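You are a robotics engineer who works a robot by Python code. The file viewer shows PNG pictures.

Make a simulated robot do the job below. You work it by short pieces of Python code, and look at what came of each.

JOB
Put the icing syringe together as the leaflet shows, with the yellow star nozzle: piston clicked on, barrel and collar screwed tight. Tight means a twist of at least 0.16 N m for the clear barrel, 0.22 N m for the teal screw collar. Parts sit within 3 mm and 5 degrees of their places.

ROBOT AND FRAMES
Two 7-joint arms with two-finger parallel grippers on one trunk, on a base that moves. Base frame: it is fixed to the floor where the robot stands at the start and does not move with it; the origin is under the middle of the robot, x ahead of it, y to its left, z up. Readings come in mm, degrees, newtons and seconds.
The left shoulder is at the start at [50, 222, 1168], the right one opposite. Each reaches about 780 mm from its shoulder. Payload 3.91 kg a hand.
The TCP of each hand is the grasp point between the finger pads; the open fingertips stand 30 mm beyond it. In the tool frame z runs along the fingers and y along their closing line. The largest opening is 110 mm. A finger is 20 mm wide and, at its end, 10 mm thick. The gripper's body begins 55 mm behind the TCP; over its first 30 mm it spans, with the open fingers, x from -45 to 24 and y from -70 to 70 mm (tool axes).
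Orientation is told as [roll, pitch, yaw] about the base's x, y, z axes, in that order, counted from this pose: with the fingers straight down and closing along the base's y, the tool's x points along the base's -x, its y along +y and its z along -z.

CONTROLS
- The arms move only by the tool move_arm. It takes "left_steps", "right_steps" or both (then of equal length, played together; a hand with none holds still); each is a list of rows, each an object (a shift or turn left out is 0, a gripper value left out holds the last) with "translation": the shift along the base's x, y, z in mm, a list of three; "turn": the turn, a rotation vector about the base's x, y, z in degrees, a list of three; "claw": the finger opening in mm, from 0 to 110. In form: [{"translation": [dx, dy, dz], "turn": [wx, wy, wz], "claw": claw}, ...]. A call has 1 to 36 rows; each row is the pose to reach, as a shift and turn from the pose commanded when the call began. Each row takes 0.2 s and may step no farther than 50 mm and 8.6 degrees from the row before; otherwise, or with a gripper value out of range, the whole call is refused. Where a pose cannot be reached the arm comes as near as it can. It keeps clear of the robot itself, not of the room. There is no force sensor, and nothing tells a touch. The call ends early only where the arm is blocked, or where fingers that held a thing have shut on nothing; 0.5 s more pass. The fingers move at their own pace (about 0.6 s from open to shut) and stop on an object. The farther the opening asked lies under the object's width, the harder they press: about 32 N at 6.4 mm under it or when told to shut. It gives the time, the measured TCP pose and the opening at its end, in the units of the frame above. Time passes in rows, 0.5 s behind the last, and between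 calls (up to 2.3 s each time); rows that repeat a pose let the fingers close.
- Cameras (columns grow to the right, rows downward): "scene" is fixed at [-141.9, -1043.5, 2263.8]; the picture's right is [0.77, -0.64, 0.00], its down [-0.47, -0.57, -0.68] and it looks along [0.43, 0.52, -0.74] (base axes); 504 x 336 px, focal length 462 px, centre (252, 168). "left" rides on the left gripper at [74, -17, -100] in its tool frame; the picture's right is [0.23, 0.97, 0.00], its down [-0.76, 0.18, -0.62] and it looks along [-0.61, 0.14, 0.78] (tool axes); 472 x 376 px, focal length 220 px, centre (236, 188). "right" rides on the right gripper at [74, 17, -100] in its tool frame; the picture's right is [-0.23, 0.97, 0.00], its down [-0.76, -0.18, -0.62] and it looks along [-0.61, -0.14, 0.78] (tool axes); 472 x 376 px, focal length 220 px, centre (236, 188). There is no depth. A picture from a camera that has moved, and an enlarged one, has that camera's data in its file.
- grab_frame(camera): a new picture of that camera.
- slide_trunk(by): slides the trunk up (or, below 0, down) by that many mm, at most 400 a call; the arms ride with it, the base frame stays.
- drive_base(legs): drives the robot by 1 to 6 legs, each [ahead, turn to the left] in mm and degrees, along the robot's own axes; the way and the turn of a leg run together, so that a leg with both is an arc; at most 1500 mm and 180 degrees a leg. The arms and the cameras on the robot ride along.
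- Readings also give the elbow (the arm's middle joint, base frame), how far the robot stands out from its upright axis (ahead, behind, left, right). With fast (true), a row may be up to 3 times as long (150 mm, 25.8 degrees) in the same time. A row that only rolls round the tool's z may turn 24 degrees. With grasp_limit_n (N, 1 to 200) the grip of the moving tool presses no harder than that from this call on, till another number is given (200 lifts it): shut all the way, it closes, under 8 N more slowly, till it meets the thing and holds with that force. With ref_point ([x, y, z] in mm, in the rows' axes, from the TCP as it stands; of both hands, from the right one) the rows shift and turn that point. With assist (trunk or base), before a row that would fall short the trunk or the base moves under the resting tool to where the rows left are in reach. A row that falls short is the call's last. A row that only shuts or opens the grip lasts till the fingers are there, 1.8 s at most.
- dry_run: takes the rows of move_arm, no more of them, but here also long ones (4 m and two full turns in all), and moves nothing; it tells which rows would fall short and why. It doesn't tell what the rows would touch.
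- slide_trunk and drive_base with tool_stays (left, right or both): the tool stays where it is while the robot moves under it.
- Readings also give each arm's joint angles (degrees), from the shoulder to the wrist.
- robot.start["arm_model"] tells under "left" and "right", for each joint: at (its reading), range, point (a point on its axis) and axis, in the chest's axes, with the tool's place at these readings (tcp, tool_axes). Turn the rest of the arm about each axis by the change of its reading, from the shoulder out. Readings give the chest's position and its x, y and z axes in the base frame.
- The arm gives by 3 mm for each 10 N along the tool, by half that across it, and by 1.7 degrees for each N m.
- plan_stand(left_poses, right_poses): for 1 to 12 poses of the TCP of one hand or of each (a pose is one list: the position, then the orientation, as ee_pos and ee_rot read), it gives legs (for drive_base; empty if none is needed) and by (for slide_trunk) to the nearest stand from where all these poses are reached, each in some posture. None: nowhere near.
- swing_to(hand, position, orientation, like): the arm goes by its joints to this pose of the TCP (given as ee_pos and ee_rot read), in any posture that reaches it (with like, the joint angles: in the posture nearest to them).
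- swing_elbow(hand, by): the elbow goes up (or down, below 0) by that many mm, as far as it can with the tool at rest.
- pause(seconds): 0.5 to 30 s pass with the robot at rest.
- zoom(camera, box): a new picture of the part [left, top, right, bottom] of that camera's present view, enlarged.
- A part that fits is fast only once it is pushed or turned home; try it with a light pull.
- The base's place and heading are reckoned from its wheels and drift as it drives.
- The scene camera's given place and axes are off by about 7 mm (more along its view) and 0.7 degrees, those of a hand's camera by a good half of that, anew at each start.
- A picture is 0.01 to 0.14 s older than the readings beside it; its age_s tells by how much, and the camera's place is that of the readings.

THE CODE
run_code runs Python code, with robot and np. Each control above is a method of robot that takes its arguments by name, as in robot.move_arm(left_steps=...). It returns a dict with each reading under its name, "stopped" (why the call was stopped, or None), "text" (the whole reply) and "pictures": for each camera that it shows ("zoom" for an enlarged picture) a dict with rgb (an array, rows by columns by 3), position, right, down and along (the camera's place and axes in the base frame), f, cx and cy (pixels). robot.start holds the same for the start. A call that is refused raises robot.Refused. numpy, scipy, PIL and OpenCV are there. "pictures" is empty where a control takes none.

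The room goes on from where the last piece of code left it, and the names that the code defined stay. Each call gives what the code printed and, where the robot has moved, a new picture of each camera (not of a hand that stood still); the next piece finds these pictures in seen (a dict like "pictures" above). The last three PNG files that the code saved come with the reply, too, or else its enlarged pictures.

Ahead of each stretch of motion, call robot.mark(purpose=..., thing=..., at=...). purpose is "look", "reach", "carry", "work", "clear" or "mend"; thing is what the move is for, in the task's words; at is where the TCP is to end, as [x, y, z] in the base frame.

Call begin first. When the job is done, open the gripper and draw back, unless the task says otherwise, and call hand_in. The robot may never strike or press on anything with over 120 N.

Request:
begin()

```text
The code runs in /workdir/runs/start0.
time_s: 0.0
left_ee_pos: [432.4, 220.7, 1156.8]
left_ee_rot: [0.0, 0.1, 0.0]
left_grip_width: 109.9
left_joint angles: [102.0, 45.5, -72.0, 95.9, -77.8, 115.2, -125.4]
left_elbow: [263.7, 420.7, 1219.5]
right_ee_pos: [320.2, -119.2, 1235.9]
right_ee_rot: [0.0, 0.0, 0.0]
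right_grip_width: 109.9
right_joint angles: [117.5, 33.8, -69.9, 105.3, -55.3, 115.2, -96.2]
right_elbow: [275.8, -371.2, 1294.3]
trunk travel left (down, up): [-410.0, 72.0]
robot x, y, heading: [-1.8, -1.0, 0.0]
stands out: [480.0, 293.0, 491.0, 438.0]
chest position: [-0.2, -0.3, 1169.0]
chest axes: [[1.0, 0.0, 0.0], [0.0, 1.0, 0.0], [0.0, 0.0, 1.0]]
at 0 s; pictures: scene, right, left
```

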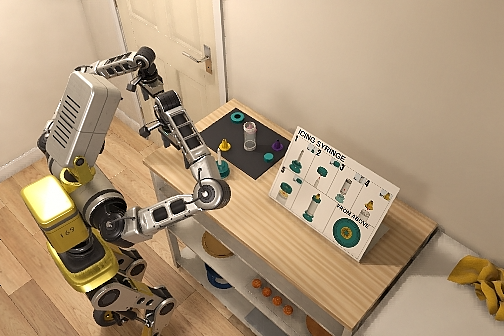

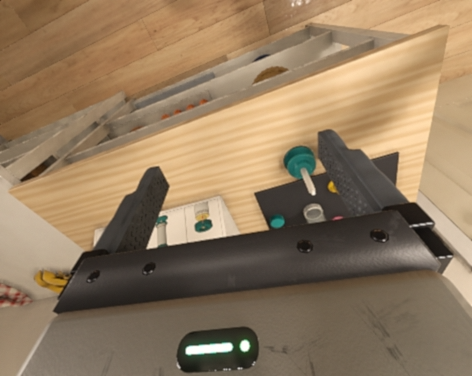

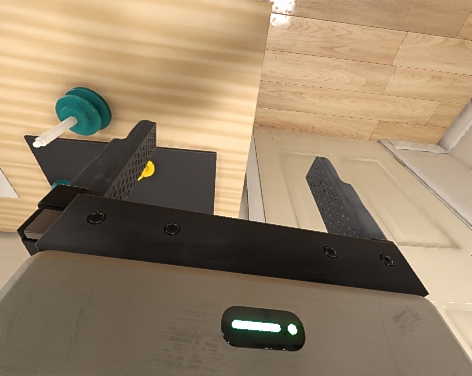

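```python
from PIL import Image
import cv2
def Z(cam, box, name):
    r = robot.zoom(camera=cam, box=box)
    p = r['pictures']['zoom']
    Image.fromarray(p['rgb']).save(name)
    print(name, p['rgb'].shape, {k:v for k,v in p.items() if k!='rgb'})
    return p
z1=Z('scene',[262,120,406,268],'leaf.png')
z2=Z('scene',[200,100,296,190],'parts.png')
print(robot.start.keys())
print(robot.start['arm_model'])
```

```text
leaf.png (336, 504, 3) {'position': array([ -141.9, -1043.5,  2263.8]), 'right': array([ 0.7673, -0.6413,  0.    ]), 'down': array([-0.4724, -0.5652, -0.6763]), 'along': array([ 0.4337,  0.5189, -0.7366]), 'f': 1047.9, 'cx': 65.8, 'cy': 109.0, 'age_s': 0.118}
parts.png (336, 504, 3) {'position': array([ -141.9, -1043.5,  2263.8]), 'right': array([ 0.7673, -0.6413,  0.    ]), 'down': array([-0.4724, -0.5652, -0.6763]), 'along': array([ 0.4337,  0.5189, -0.7366]), 'f': 1723.2, 'cx': 266.9, 'cy': 253.9, 'age_s': 0.118}
dict_keys(['stopped', 'text', 'time_s', 'left_ee_pos', 'left_ee_rot', 'left_grip_width', 'left_joint angles', 'left_elbow', 'right_ee_pos', 'right_ee_rot', 'right_grip_width', 'right_joint angles', 'right_elbow', 'trunk travel left (down, up)', 'robot x, y, heading', 'stands out', 'chest position', 'chest axes', 'pictures', 'arm_model'])
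{'left': {'at': [101.98, 45.54, -72.01, 95.93, -77.82, 115.16, -125.42], 'range': [[-66.0, 170.0], [-23.0, 147.0], [-147.0, 147.0], [2.0, 144.0], [-164.0, 164.0], [-115.0, 115.0], [-172.0, 172.0]], 'point': [[50.0, 157.8, 0.0], [50.0, 222.2, 0.0], [111.2, 286.0, 13.0], [265.9, 421.3, 52.1], [329.3, 366.3, 95.1], [432.2, 222.1, 178.5], [432.2, 222.0, 123.5]], 'axis': [[0.0, -1.0, 0.0], [-0.2075, 0.0, 0.9782], [-0.6852, -0.7137, -0.1453], [0.413, -0.2164, -0.8846], [-0.5259, 0.7364, -0.4256], [0.8139, 0.581, -0.0006], [0.0002, 0.0008, 1.0]], 'slides': [False, False, False, False, False, False, False], 'tcp': [432.2, 221.9, -11.5], 'tool_axes': [[-1.0, -0.0017, 0.0002], [-0.0017, 1.0, -0.0008], [-0.0002, -0.0008, -1.0]]}, 'right': {'at': [117.5, 33.76, -69.86, 105.33, -55.34, 115.16, -96.21], 'range': [[-66.0, 170.0], [-23.0, 147.0], [-147.0, 147.0], [2.0, 144.0], [-164.0, 164.0], [-115.0, 115.0], [-172.0, 172.0]], 'point': [[50.0, -157.8, 0.0], [50.0, -222.2, 0.0], [115.8, -271.8, 34.3], [275.5, -372.0, 125.2], [300.4, -295.7, 174.7], [319.6, -119.5, 258.0], [319.6, -119.5, 203.0]], 'axis': [[0.0, -1.0, 0.0], [0.4618, 0.0, -0.887], [0.7374, -0.5557, 0.3839], [-0.6033, -0.2863, 0.7444], [0.098, 0.8997, 0.4254], [-0.9941, 0.1082, 0.0], [0.0, 0.0002, -1.0]], 'slides': [False, False, False, False, False, False, False], 'tcp': [319.6, -119.4, 68.0], 'tool_axes': [[-1.0, 0.0, 0.0], [0.0, 1.0, 0.0002], [0.0, 0.0002, -1.0]]}}
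at 0 s; pictures: leaf.png, parts.png
```

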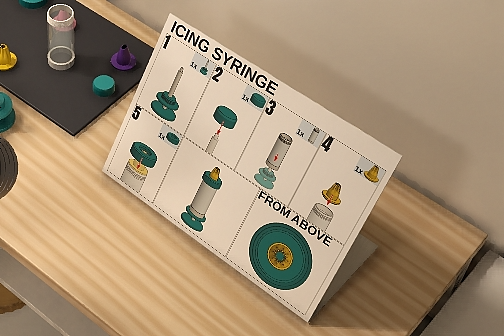

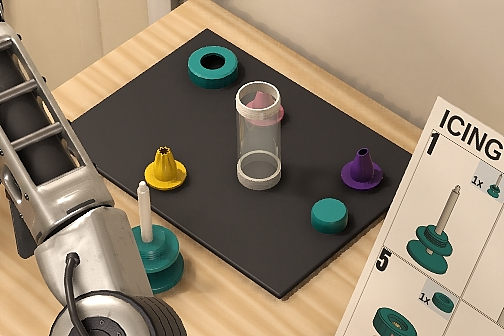

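```python
def Zq(cam, box):
    r = robot.zoom(camera=cam, box=box)
    return r['pictures']['zoom']
def sheet(ps, name, cols=2, scale=1):
    ims=[p['rgb'] if isinstance(p,dict) else p for p in ps]
    h=max(i.shape[0] for i in ims); w=max(i.shape[1] for i in ims)
    rows=(len(ims)+cols-1)//cols
    S=np.zeros((rows*h,cols*w,3),np.uint8)
    for k,i in enumerate(ims):
        S[(k//cols)*h:(k//cols)*h+i.shape[0],(k%cols)*w:(k%cols)*w+i.shape[1]]=i
    im=Image.fromarray(S)
    if scale!=1: im=im.resize((int(S.shape[1]*scale),int(S.shape[0]*scale)),Image.BICUBIC)
    im.save(name)
ps=[Zq('scene',b) for b in ([275,130,345,180],[320,160,400,215],[265,170,335,220],[290,190,380,255])]
sheet(ps,'leaf2.png',2,1.6)
ps=[Zq('scene',b) for b in ([195,140,255,180],[220,108,280,155],[250,130,295,165],[208,130,244,154])]
sheet(ps,'parts2.png',2,1.6)
```

```text
at 0 s; pictures: leaf2.png, parts2.png
```

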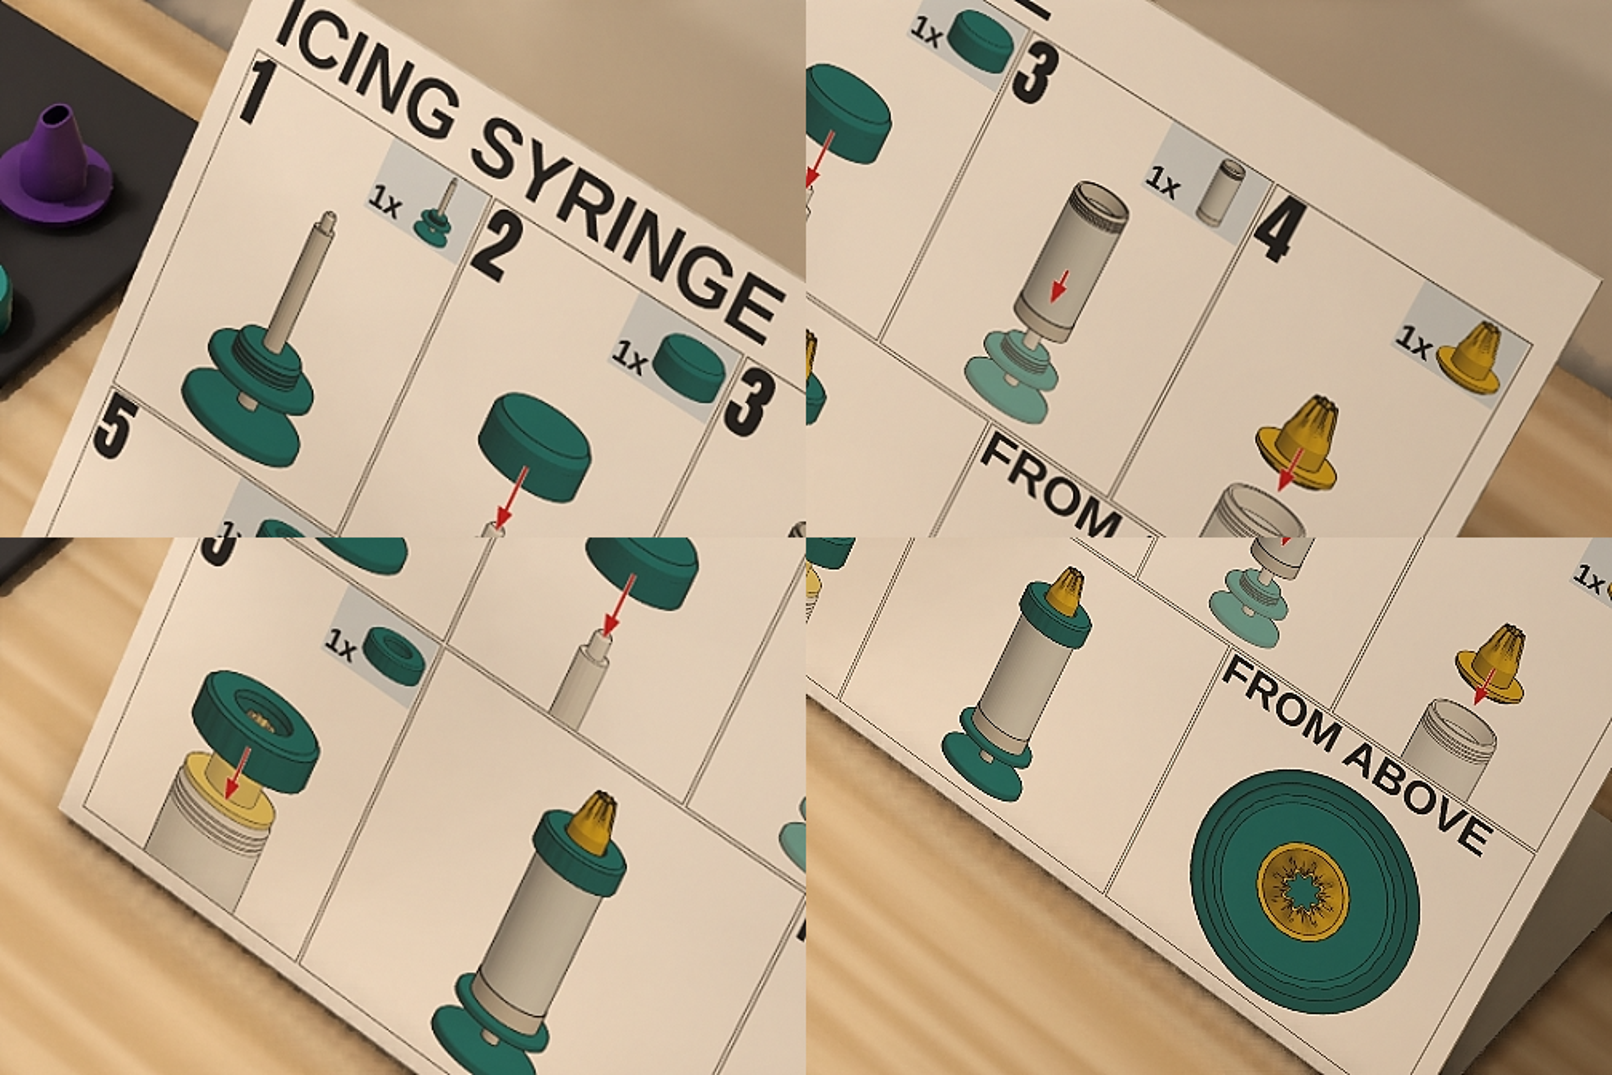

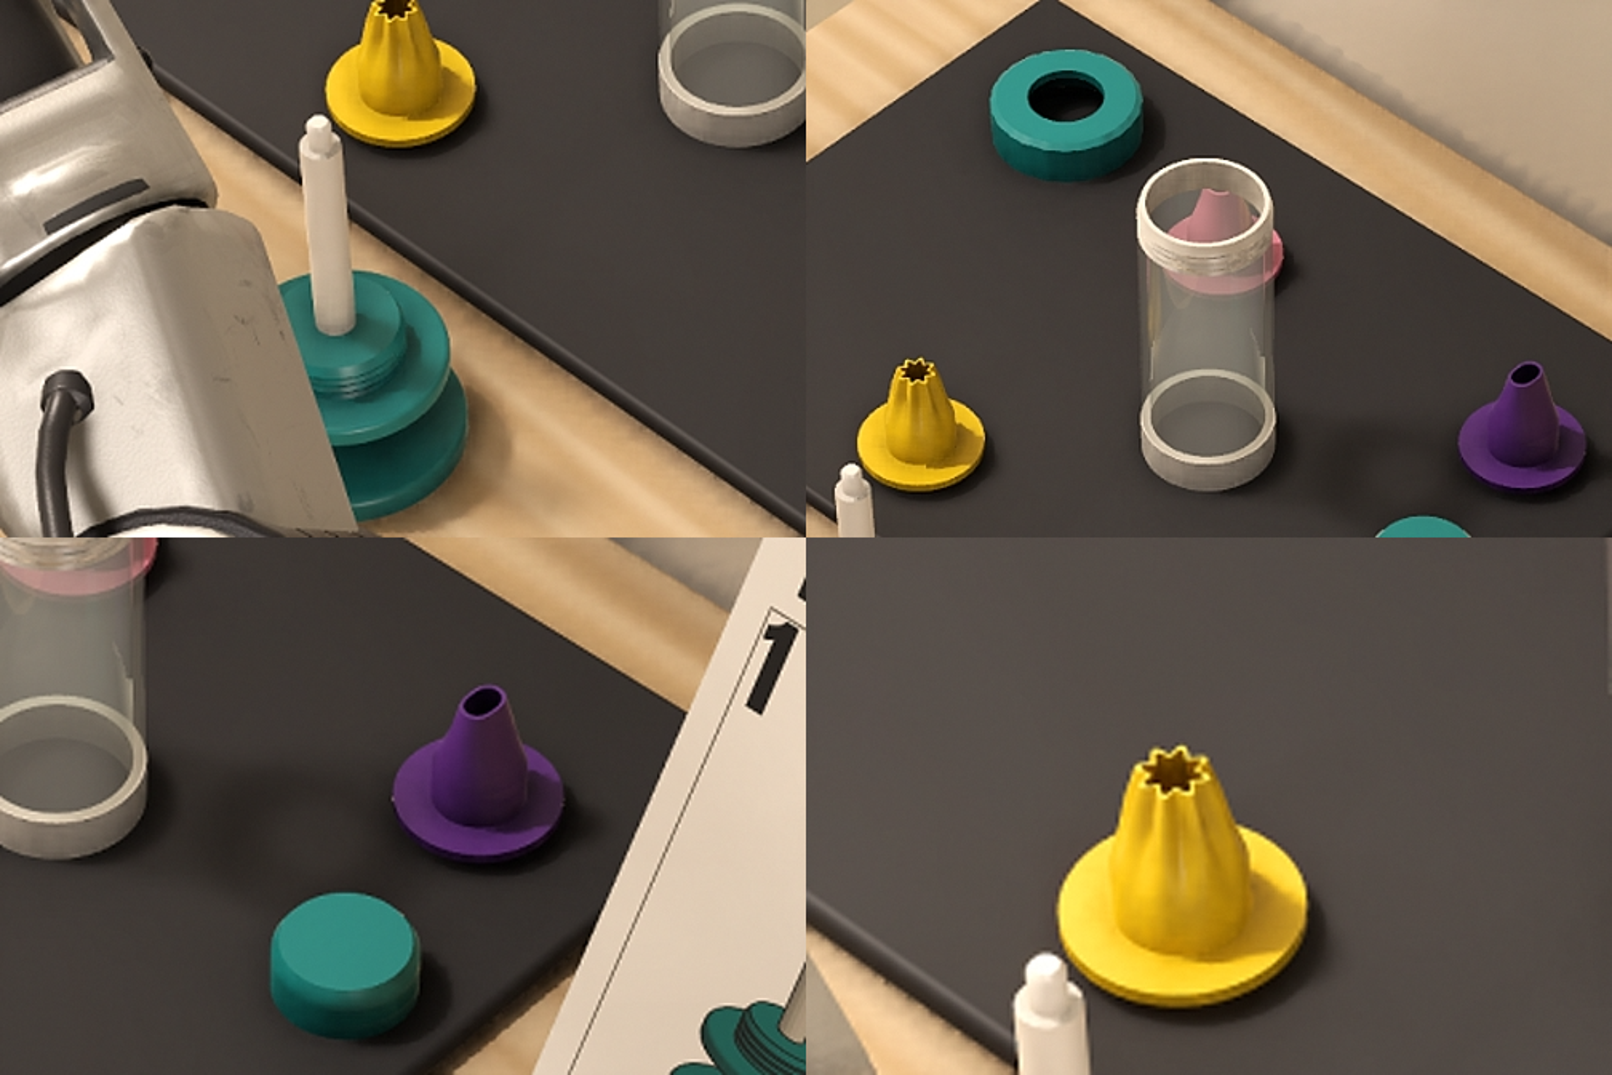

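```python
L0=[Zq('left',b) for b in ([20,70,140,166],[110,130,190,194])]
R0=[Zq('right',b) for b in ([255,135,375,231],[270,140,340,200])]
sheet(L0+R0,'h.png',2,1.7)
for p in L0+R0: print(p['rgb'].shape,{k:v for k,v in p.items() if k!='rgb'})
S0=ps
for p in S0: print(p['rgb'].shape,{k:v for k,v in p.items() if k in('f','cx','cy')})
```

```text
(376, 472, 3) {'position': array([ 359.5,  205.2, 1255.3]), 'right': array([-2.282e-01,  9.736e-01, -8.000e-04]), 'down': array([0.7615, 0.179 , 0.623 ]), 'along': array([ 0.6066,  0.1416, -0.7823]), 'f': 859.9, 'cx': 847.0, 'cy': 462.2, 'age_s': 0.13}
(376, 472, 3) {'position': array([ 359.5,  205.2, 1255.3]), 'right': array([-2.282e-01,  9.736e-01, -8.000e-04]), 'down': array([0.7615, 0.179 , 0.623 ]), 'along': array([ 0.6066,  0.1416, -0.7823]), 'f': 1289.9, 'cx': 741.2, 'cy': 340.8, 'age_s': 0.13}
(376, 472, 3) {'position': array([ 246.5, -103.3, 1336.3]), 'right': array([2.287e-01, 9.734e-01, 1.000e-04]), 'down': array([ 0.7615, -0.1789,  0.623 ]), 'along': array([ 0.6065, -0.1425, -0.7822]), 'f': 859.9, 'cx': -73.4, 'cy': 207.6, 'age_s': 0.132}
(376, 472, 3) {'position': array([ 246.5, -103.3, 1336.3]), 'right': array([2.287e-01, 9.734e-01, 1.000e-04]), 'down': array([ 0.7615, -0.1789,  0.623 ]), 'along': array([ 0.6065, -0.1425, -0.7822]), 'f': 1375.9, 'cx': -196.4, 'cy': 300.8, 'age_s': 0.132}
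(336, 504, 3) {'f': 3877.2, 'cx': 478.8, 'cy': 235.2}
(336, 504, 3) {'f': 3299.8, 'cx': 266.3, 'cy': 428.9}
(336, 504, 3) {'f': 4431.1, 'cx': 55.2, 'cy': 364.8}
(336, 504, 3) {'f': 6462.1, 'cx': 616.0, 'cy': 532.0}
at 0 s; pictures: h.png
```

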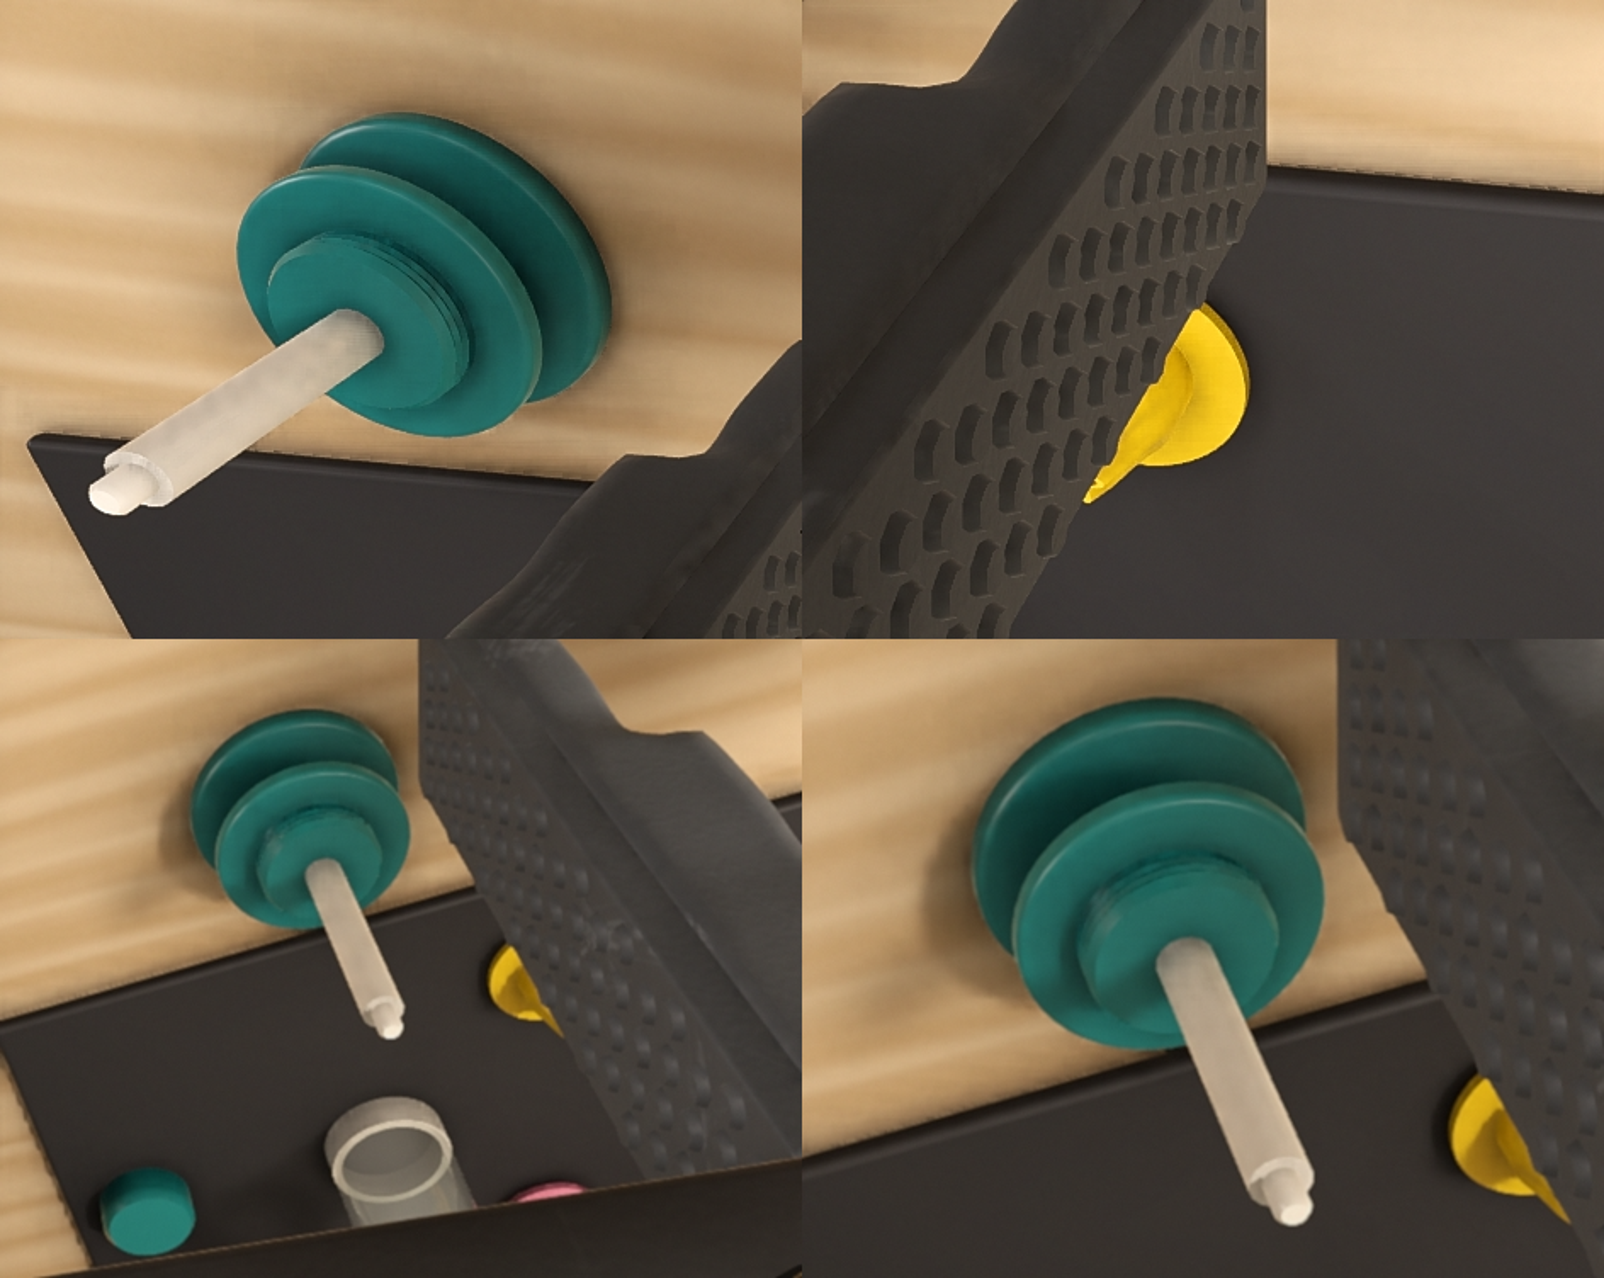

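```python
def ray(p,u,v):
    d=np.array(p['right'])*(u-p['cx'])/p['f']+np.array(p['down'])*(v-p['cy'])/p['f']+np.array(p['along'])
    return np.array(p['position'],float), d/np.linalg.norm(d)
def tri(obs):
    A=np.zeros((3,3));b=np.zeros(3);rs=[]
    for p,u,v in obs:
        o,d=ray(p,u,v);M=np.eye(3)-np.outer(d,d);A+=M;b+=M@o;rs.append((o,M))
    X=np.linalg.solve(A,b)
    return X.round(1),[round(float(np.linalg.norm(M@(X-o))),1) for o,M in rs]
def onz(p,u,v,z):
    o,d=ray(p,u,v);return o+d*(z-o[2])/d[2]
def proj(p,X):
    X=np.asarray(X,float)-np.array(p['position']);z=X@np.array(p['along'])
    return np.stack([p['cx']+p['f']*(X@np.array(p['right']))/z,p['cy']+p['f']*(X@np.array(p['down']))/z],-1)
l=lambda u,v:(L0[0],u/1.7,v/1.7)
r2=lambda u,v:(R0[1],u/1.7-472,v/1.7-376)
r1=lambda u,v:(R0[0],u/1.7,v/1.7-376)
s=lambda k,u,v:(S0[k],u/1.6-504*(k%2),v/1.6-336*(k//2))
print('tip',tri([l(110,498),r2(1293,1212)]),tri([l(110,498),r2(1293,1212),s(0,318,123)]))
print('rodbase',tri([l(355,339),r2(1184,963)]),tri([l(355,339),r2(1184,963),s(0,336,322)]))
print('piston top',tri([r1(149,1224),s(2,346,941)]))
print('barrel ring top',tri([r1(392,1160),s(1,1208,416)]))
print('mat corner',tri([l(28,440),(z2,281,296)]))
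```

```text
tip (array([ 551.7,  -17.4, 1000.1]), [3.9, 3.9]) (array([ 550.8,  -13.2, 1009. ]), [8.5, 6.2, 11.1])
rodbase (array([552.2, -17.7, 917.2]), [3.4, 3.4]) (array([550.7, -13.8, 928.3]), [7.8, 6.4, 10.3])
piston top (array([739.4, -92.3, 910.2]), [9.3, 9.3])
barrel ring top (array([727.2,  12.1, 906.6]), [9.3, 9.3])
mat corner (array([ 629.6, -133.5,  886. ]), [10.7, 10.7])
at 0 s; pictures: none, as the robot has not moved
```

```python
P0={c:robot.start['pictures'][c] for c in ('scene','left','right')}
for c in P0: print(c,{k:v for k,v in P0[c].items() if k!='rgb'})
sc=P0['scene']
for n,(u,v) in dict(tabFL=(143,161),tabBL=(235,98),tabFR=(338,335),leafL=(267,197),leafR=(358,262)).items(): print(n,onz(sc,u,v,885).round())
for n,a,z in [('collar',s(1,1066,95),908),('nozzle',s(1,921,440),893),('purple',s(1,1521,440),893),('pink',s(1,1222,250),893),('barrel',s(1,1208,416),902),('piston',s(2,346,941),905)]: print(n,onz(*a,z).round())
def mosaic(cam,k=4,box=None):
    # stitched enlarged picture
    W,H=(504,336) if cam=='scene' else (472,376)
    w,h=W/k,H/k
    if box is None: box=[0,0,W,H]
    nx=int(np.ceil((box[2]-box[0])/w-1e-6)); ny=int(np.ceil((box[3]-box[1])/h-1e-6))
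    x0=min(box[0],W-nx*w); y0=min(box[1],H-ny*h)
    S=np.zeros((ny*H,nx*W,3),np.uint8); out=None
    for j in range(ny):
        for i in range(nx):
            p=Zq(cam,[x0+i*w,y0+j*h,x0+(i+1)*w,y0+(j+1)*h])
            S[j*H:(j+1)*H,i*W:(i+1)*W]=p['rgb']
            if out is None: out=dict(p)
            else:
                assert abs(p['cx']+i*W-out['cx'])<0.3 and abs(p['cy']+j*H-out['cy'])<0.3,(p['cx'],out['cx'],i)
    out['rgb']=S
    return out
ML0=mosaic('left',4); MR0=mosaic('right',4)
Image.fromarray(ML0['rgb']).save('ml0.png'); Image.fromarray(MR0['rgb']).save('mr0.png')
sheet([Zq('scene',[20,150,300,336])],'b.png',1,2)
print(ML0['f'],ML0['cx'],ML0['cy'])
```

```text
scene {'position': array([ -141.9, -1043.5,  2263.8]), 'right': array([ 0.7673, -0.6413,  0.    ]), 'down': array([-0.4724, -0.5652, -0.6763]), 'along': array([ 0.4337,  0.5189, -0.7366]), 'f': 461.6, 'cx': 252.0, 'cy': 168.0, 'age_s': 0.118}
left {'position': array([ 359.5,  205.2, 1255.3]), 'right': array([-2.282e-01,  9.736e-01, -8.000e-04]), 'down': array([0.7615, 0.179 , 0.623 ]), 'along': array([ 0.6066,  0.1416, -0.7823]), 'f': 219.6, 'cx': 236.0, 'cy': 188.0, 'age_s': 0.13}
right {'position': array([ 246.5, -103.3, 1336.3]), 'right': array([2.287e-01, 9.734e-01, 1.000e-04]), 'down': array([ 0.7615, -0.1789,  0.623 ]), 'along': array([ 0.6065, -0.1425, -0.7822]), 'f': 219.6, 'cx': 236.0, 'cy': 188.0, 'age_s': 0.132}
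tabFL [351. 245. 885.]
tabBL [896. 323. 885.]
tabFR [ 428. -770.  885.]
leafL [ 617. -225.  885.]
leafR [ 668. -639.  885.]
collar [807. 192. 908.]
nozzle [656.  90. 893.]
purple [826. -52. 893.]
pink [807.  98. 893.]
barrel [739.  25. 902.]
piston [753. -80. 905.]
878.2 944.0 752.0
at 0 s; pictures: ml0.png, mr0.png, b.png
```

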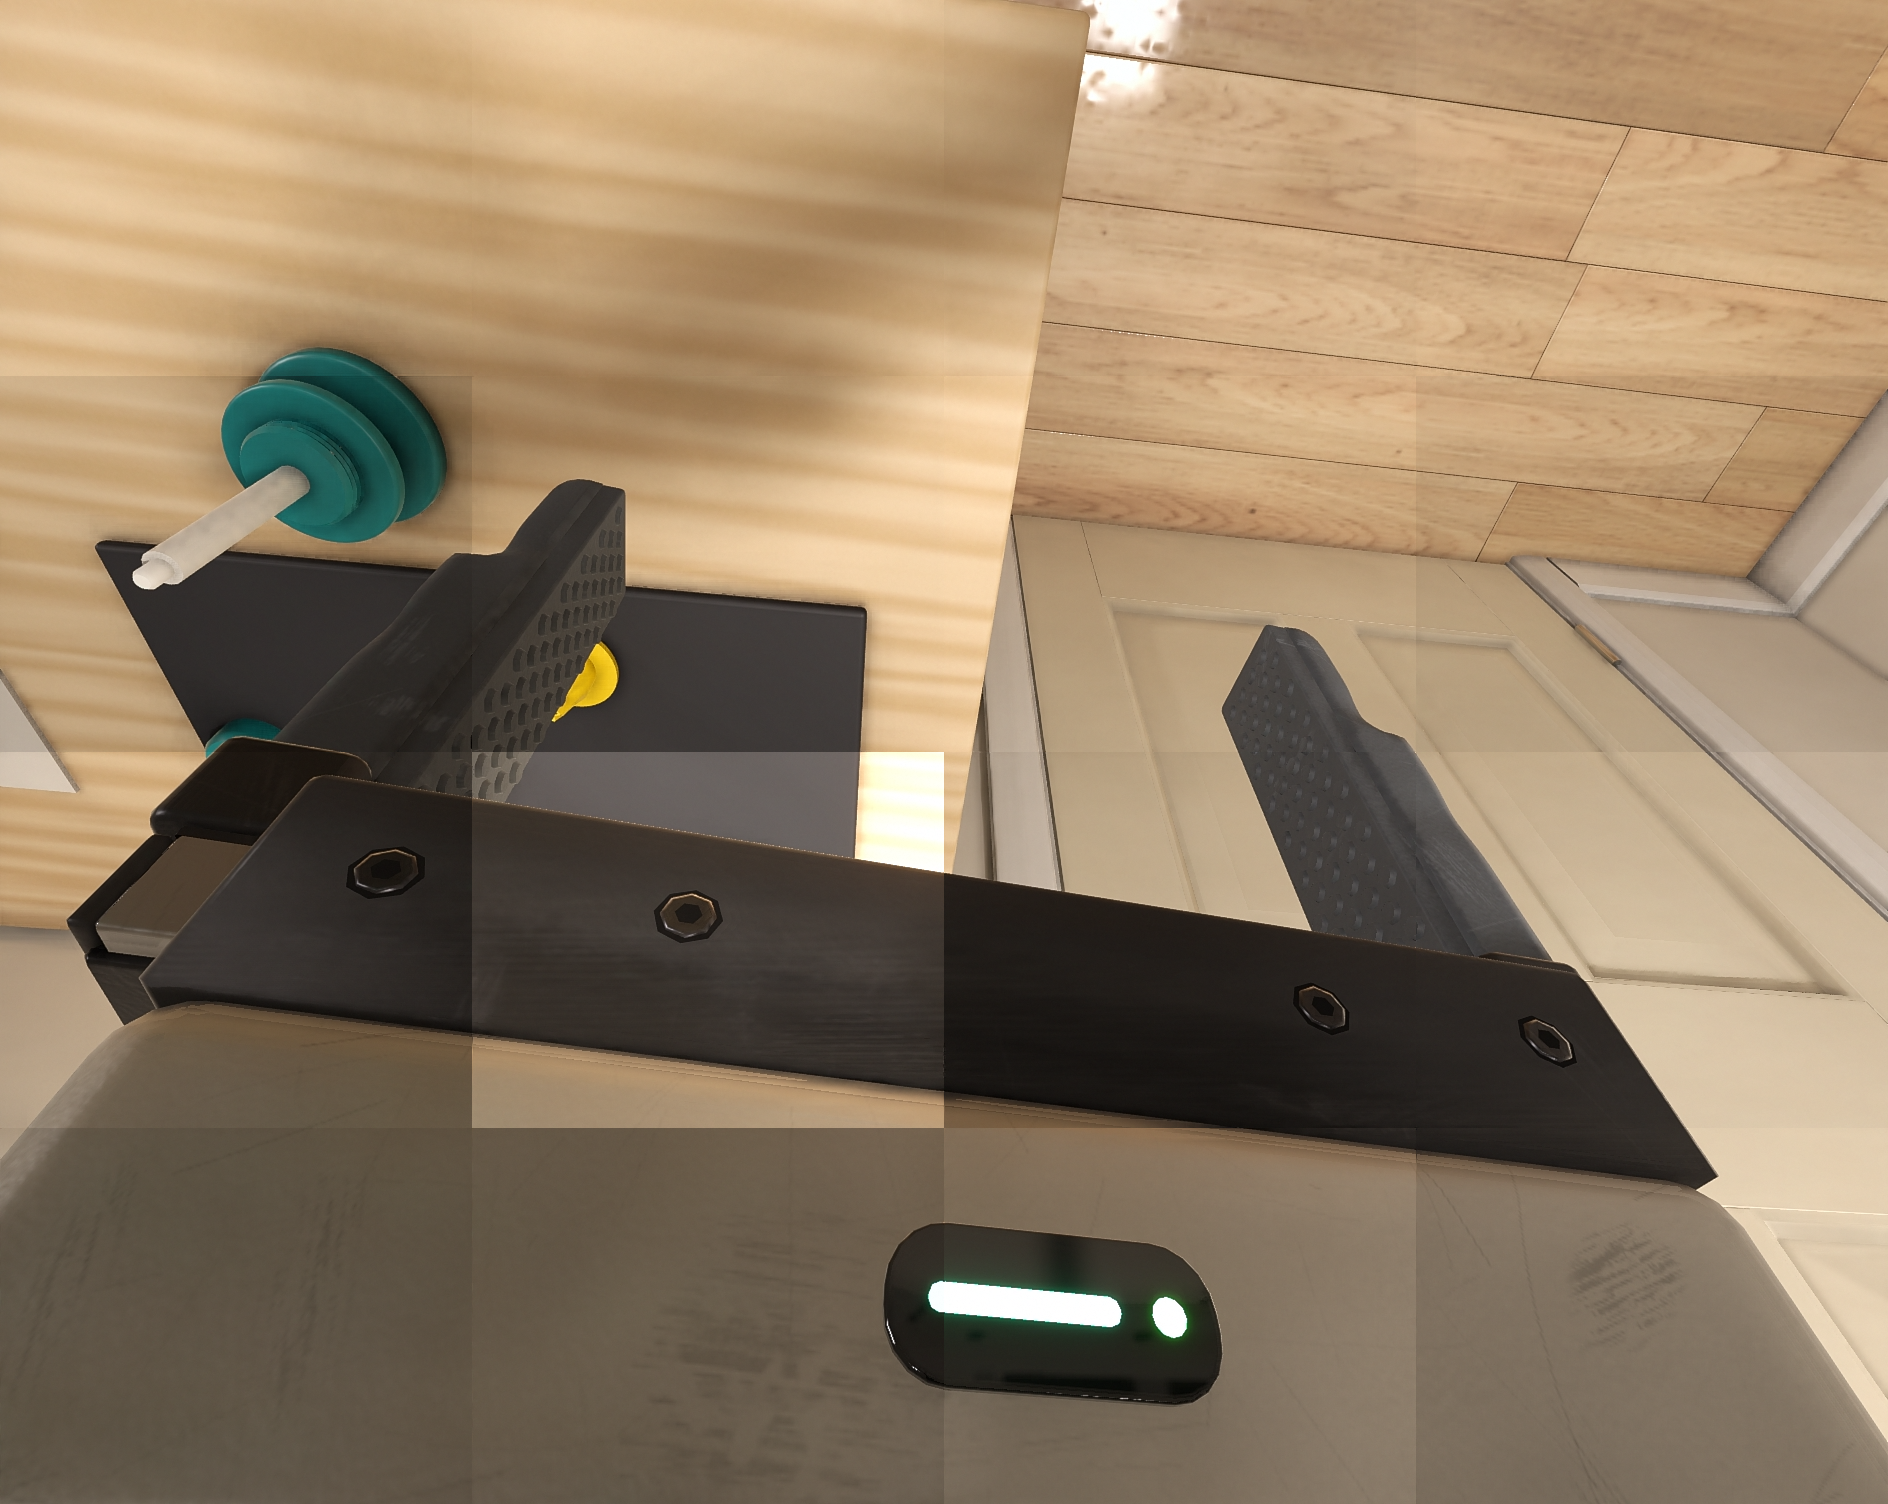

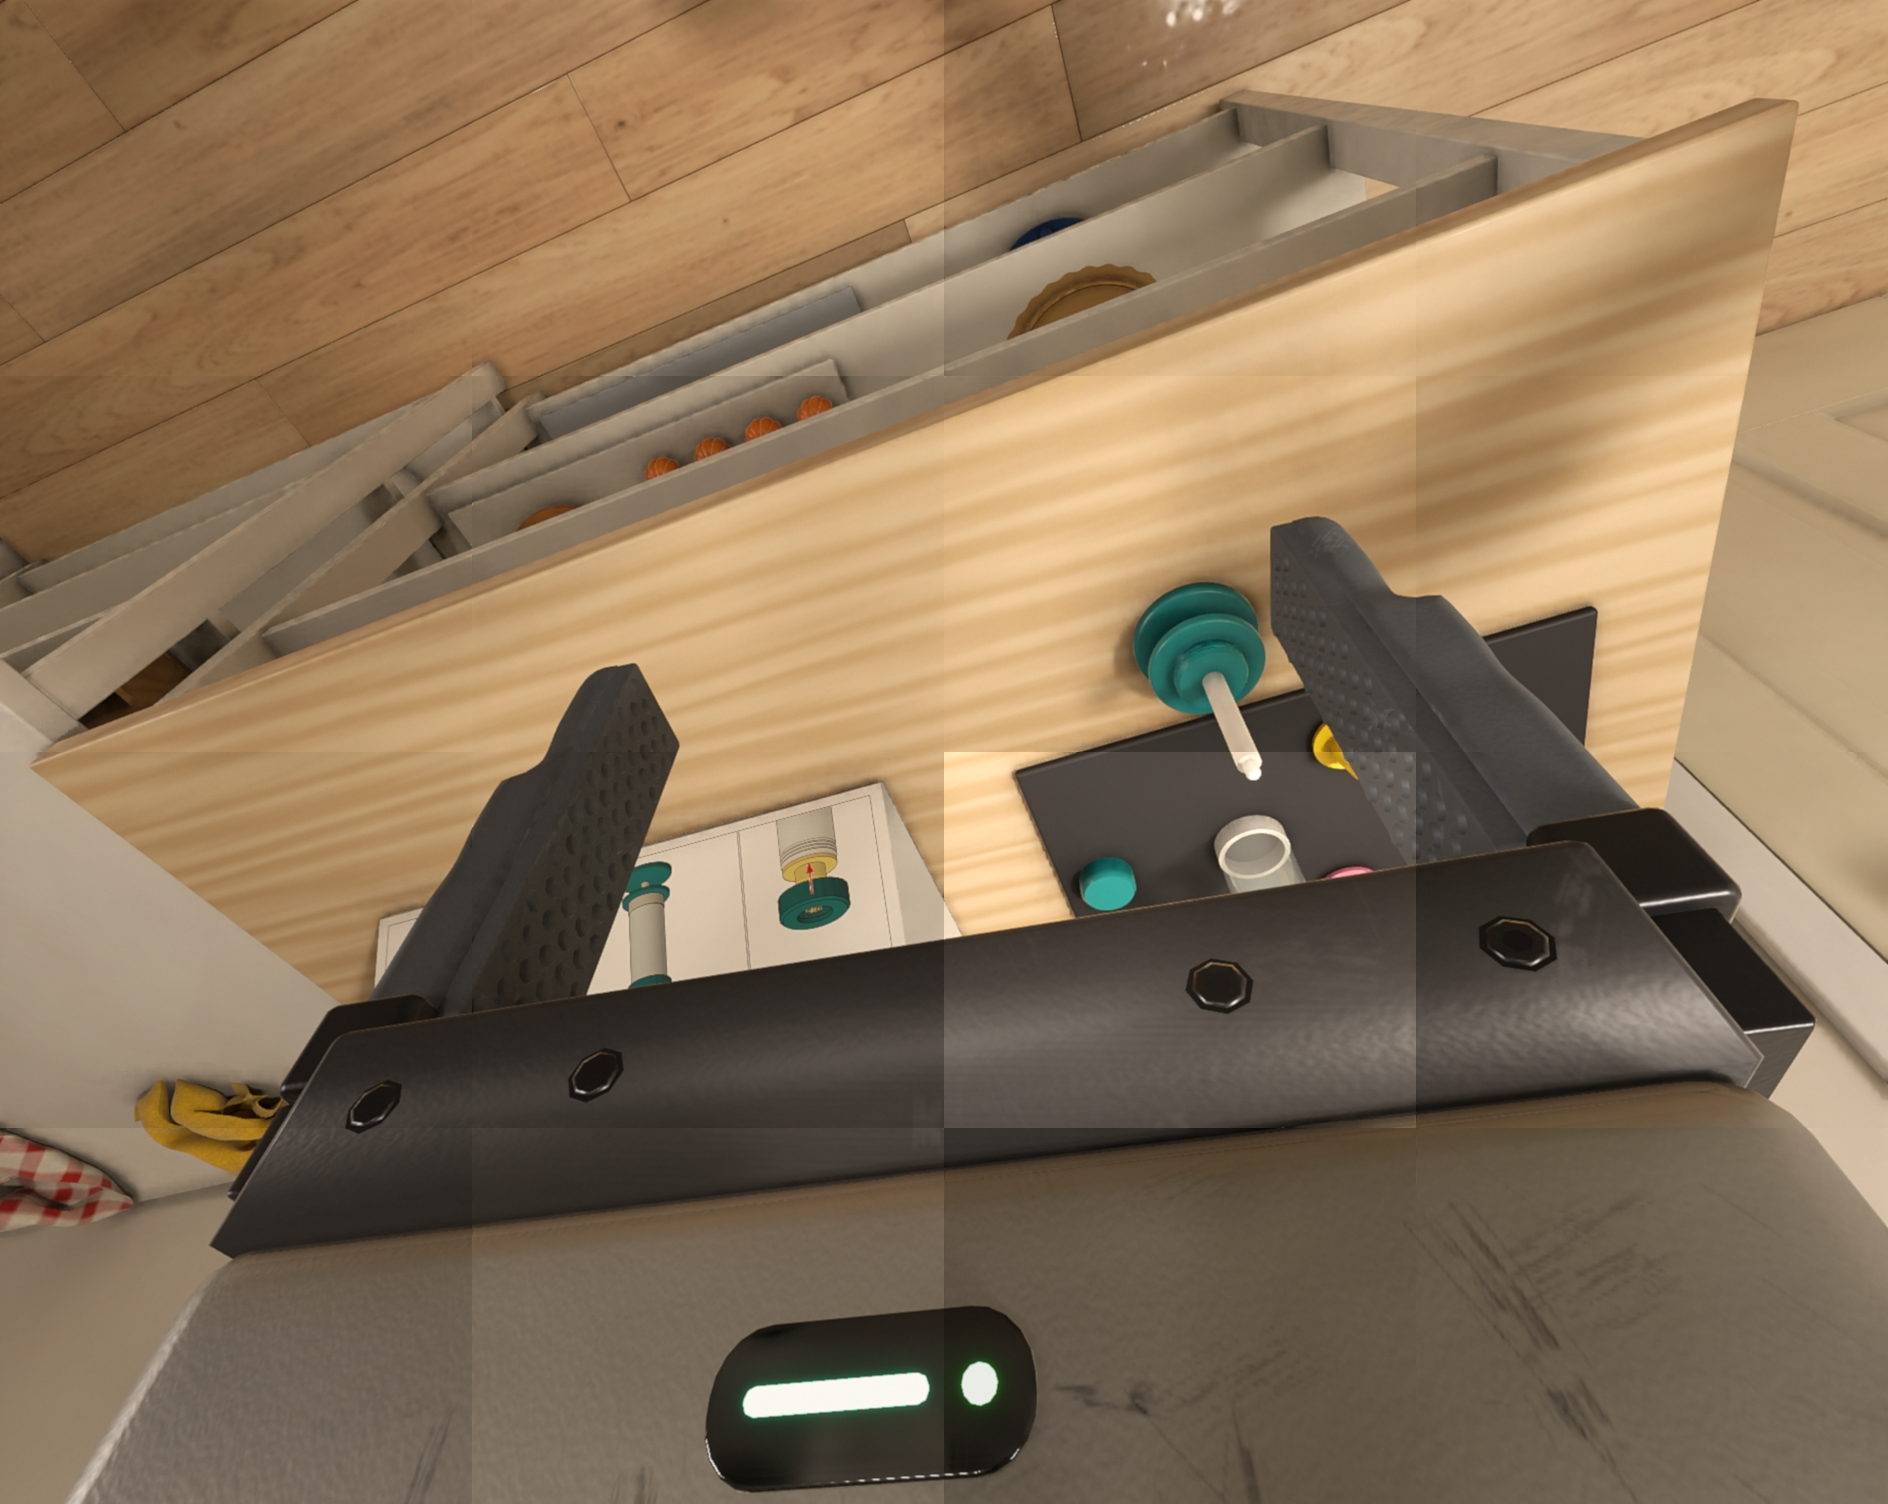

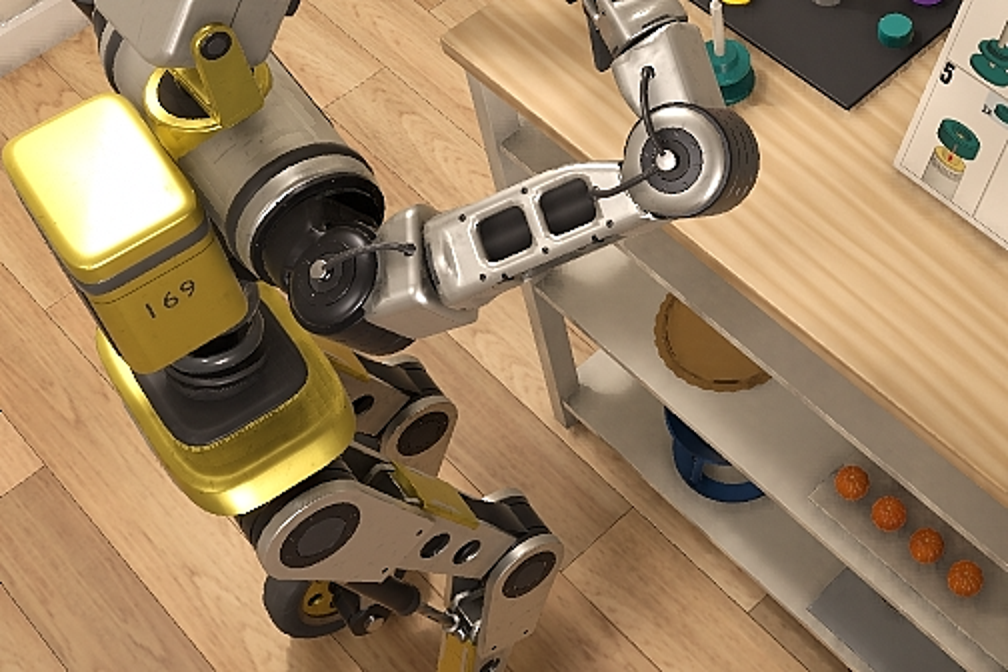

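```python
pb=Zq('scene',[20,150,300,336])
def ony(p,u,v,y):
    o,d=ray(p,u,v);return o+d*(y-o[1])/d[1]
for z in (350,400,450,500,550,600): print(z,onz(pb,265,286.5,z).round(),onz(pb,211.5,216,z).round())
print('leg foot',onz(pb,567/2,427/2,0).round(), onz(MR0,1222,103,0).round(), onz(MR0,530,395,0).round())
print(robot.plan_stand(left_poses=[[807,192,925,0,0,0],[656,90,925,0,0,0],[735,20,990,0,0,0],[551,-16,1130,0,0,0]],right_poses=[[750,-85,925,0,0,0]])['text'])
MS0=mosaic('scene',4,[0,168,252,336]); Image.fromarray(MS0['rgb']).save('b.png')
```

```text
350 [ 161. -100.  350.] [160. 154. 350.]
400 [ 153. -125.  400.] [152. 123. 400.]
450 [ 145. -149.  450.] [144.  92. 450.]
500 [ 137. -174.  500.] [136.  60. 500.]
550 [ 129. -199.  550.] [128.  29. 550.]
600 [ 121. -223.  600.] [121.  -2. 600.]
leg foot [390. 238.   0.] [371. 217.   0.] [ 491. -786.    0.]
legs: None
by: None
at 0 s; pictures: scene, b.png
```

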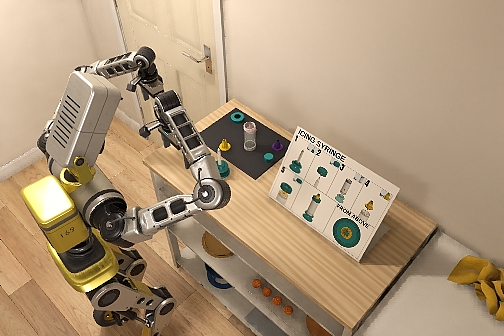

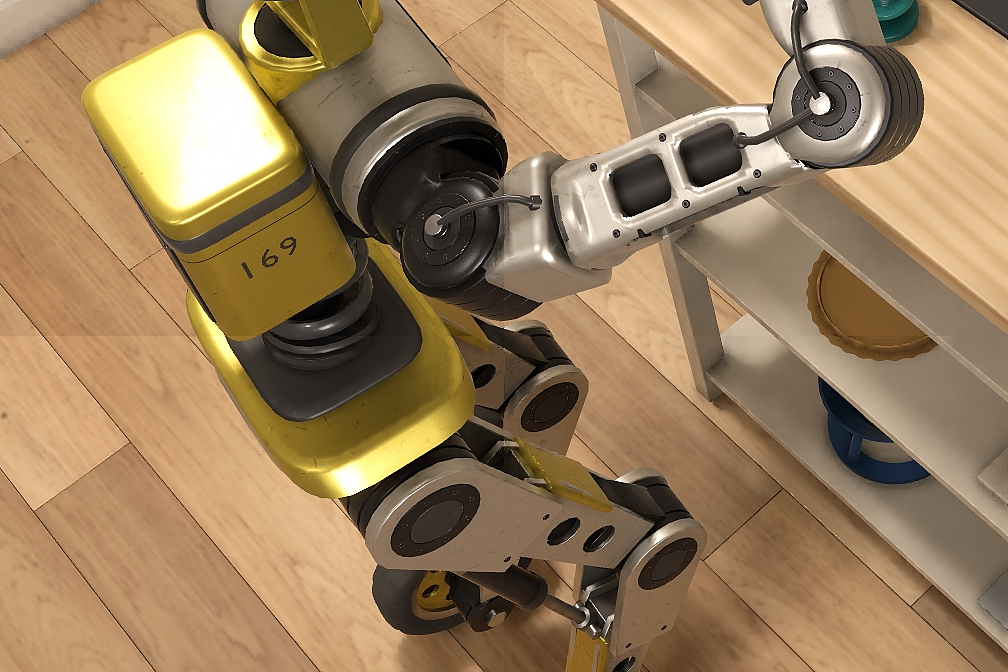

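```python
for kw in [dict(left_poses=[[807,192,925,0,0,0]]),dict(left_poses=[[735,20,990,0,0,0]]),dict(right_poses=[[750,-85,925,0,0,0]]),dict(left_poses=[[750,-85,925,0,0,0]]),dict(left_poses=[[750,-85,925,0,0,0],[807,192,925,0,0,0],[551,-16,1130,0,0,0]]),dict(left_poses=[[656,90,925,0,0,0]])]:
    print(kw,robot.plan_stand(**kw)['text'].replace('\n',' '))
print(robot.dry_run(left_steps=[dict(translation=[375,-29,-230])])['text'])
```

```text
{'left_poses': [[807, 192, 925, 0, 0, 0]]} legs: [[75.0, 0.0], [0.0, -60.0]] by: 0.0
{'left_poses': [[735, 20, 990, 0, 0, 0]]} legs: [[75.0, 0.0], [0.0, -60.0]] by: 0.0
{'right_poses': [[750, -85, 925, 0, 0, 0]]} legs: [[75.0, 0.0], [0.0, 60.0]] by: 0.0
{'left_poses': [[750, -85, 925, 0, 0, 0]]} legs: [[0.0, -45.0], [106.1, 0.0], [0.0, -15.0]] by: 0.0
{'left_poses': [[750, -85, 925, 0, 0, 0], [807, 192, 925, 0, 0, 0], [551, -16, 1130, 0, 0, 0]]} legs: [[75.0, 0.0], [0.0, -60.0]] by: 0.0
{'left_poses': [[656, 90, 925, 0, 0, 0]]} legs: [[75.0, 0.0], [0.0, -30.0]] by: 0.0
left hand would fall short: row 1 (row 1: joint 7 at its end (1 is at the shoulder); short by 204.0 mm and 0.0 degrees; no clear posture reaches the last pose from here; it does with the base 300.0 mm ahead and 0.0 to the left; with assist the robot looks for a place from which the rows are in reach)
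at 0 s; pictures: scene
```

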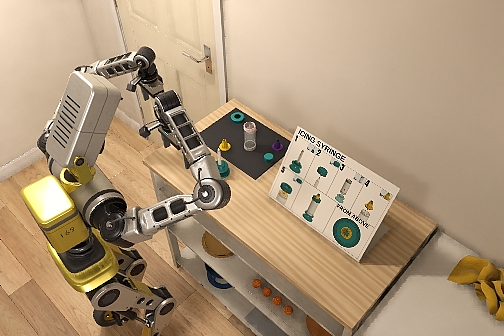

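```python
from scipy.spatial.transform import Rotation as Rot
from scipy.optimize import least_squares
np.set_printoptions(suppress=True,precision=2,linewidth=160)
RD=np.diag([-1.,1,-1])
def Rtool(rpy): return Rot.from_euler('xyz',rpy,degrees=True).as_matrix()@RD
def rpy_of(R): return Rot.from_matrix(R@RD).as_euler('xyz',degrees=True)
def camR(p):
    M=np.stack([p['right'],p['down'],p['along']],1);U,_,V=np.linalg.svd(M);return U@V
st=robot.start
for h in('left','right'):
    R=Rtool(st[h+'_ee_rot']);print(h,R.T@(P0[h]['position']-np.array(st[h+'_ee_pos'])));print(np.round(R.T@camR(P0[h]),4).tolist())
print(st['left_ee_rot'],st['right_ee_rot'])
```

```text
left [ 73.07 -15.5  -98.37]
[[0.2282, -0.7604, -0.608], [0.9736, 0.179, 0.1416], [0.0012, -0.6243, 0.7812]]
right [  73.7   15.9 -100.4]
[[-0.2287, -0.7615, -0.6065], [0.9735, -0.1789, -0.1425], [-0.0, -0.623, 0.7822]]
[0.0, 0.1, 0.0] [0.0, 0.0, 0.0]
at 0 s; pictures: none, as the robot has not moved
```

```python
def ortho(M):
    U,_,V=np.linalg.svd(np.array(M,float));return U@V
NOM={'right':(np.array([74.,17,-100]),ortho([[-0.2285,-0.7615,-0.6065],[0.9735,-0.1789,-0.1423],[0,-0.623,0.7822]])),
     'left':(np.array([74.,-17,-100]),ortho([[0.2285,-0.7615,-0.6065],[0.9735,0.1789,0.1423],[0,-0.623,0.7822]]))}
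def crops(M,pts,r=28,k=6):
    out=[]
    for u,v in pts:
        A=np.array([[1/k,0,u-r+0.5/k-0.5],[0,1/k,v-r+0.5/k-0.5]])
        c=cv2.warpAffine(M['rgb'],A,(2*r*k,2*r*k),flags=cv2.INTER_CUBIC|cv2.WARP_INVERSE_MAP)
        c=(255*(c/255.)**0.6).astype(np.uint8)
        cv2.drawMarker(c,(r*k,r*k),(255,0,0),cv2.MARKER_CROSS,14,1)
        cv2.putText(c,f'{u:.0f},{v:.0f}',(2,14),0,0.5,(0,255,0),1)
        out.append(c)
    return out
gl=[(386,872),(688,916),(1322,1008),(1548,1041),(624,490),(625,592),(1267,626),(1222,711),(141,976),(1717,1176),(1170,1317)]
gr=[(373,1106),(596,1074),(1219,985),(1518,943),(636,664),(679,745),(1271,528),(1272,630),(211,1245),(1763,1056),(979,1383)]
sheet(crops(ML0,gl,44,3)+crops(MR0,gr,44,3),'c.png',6)
```

```text
at 0 s; pictures: c.png
```

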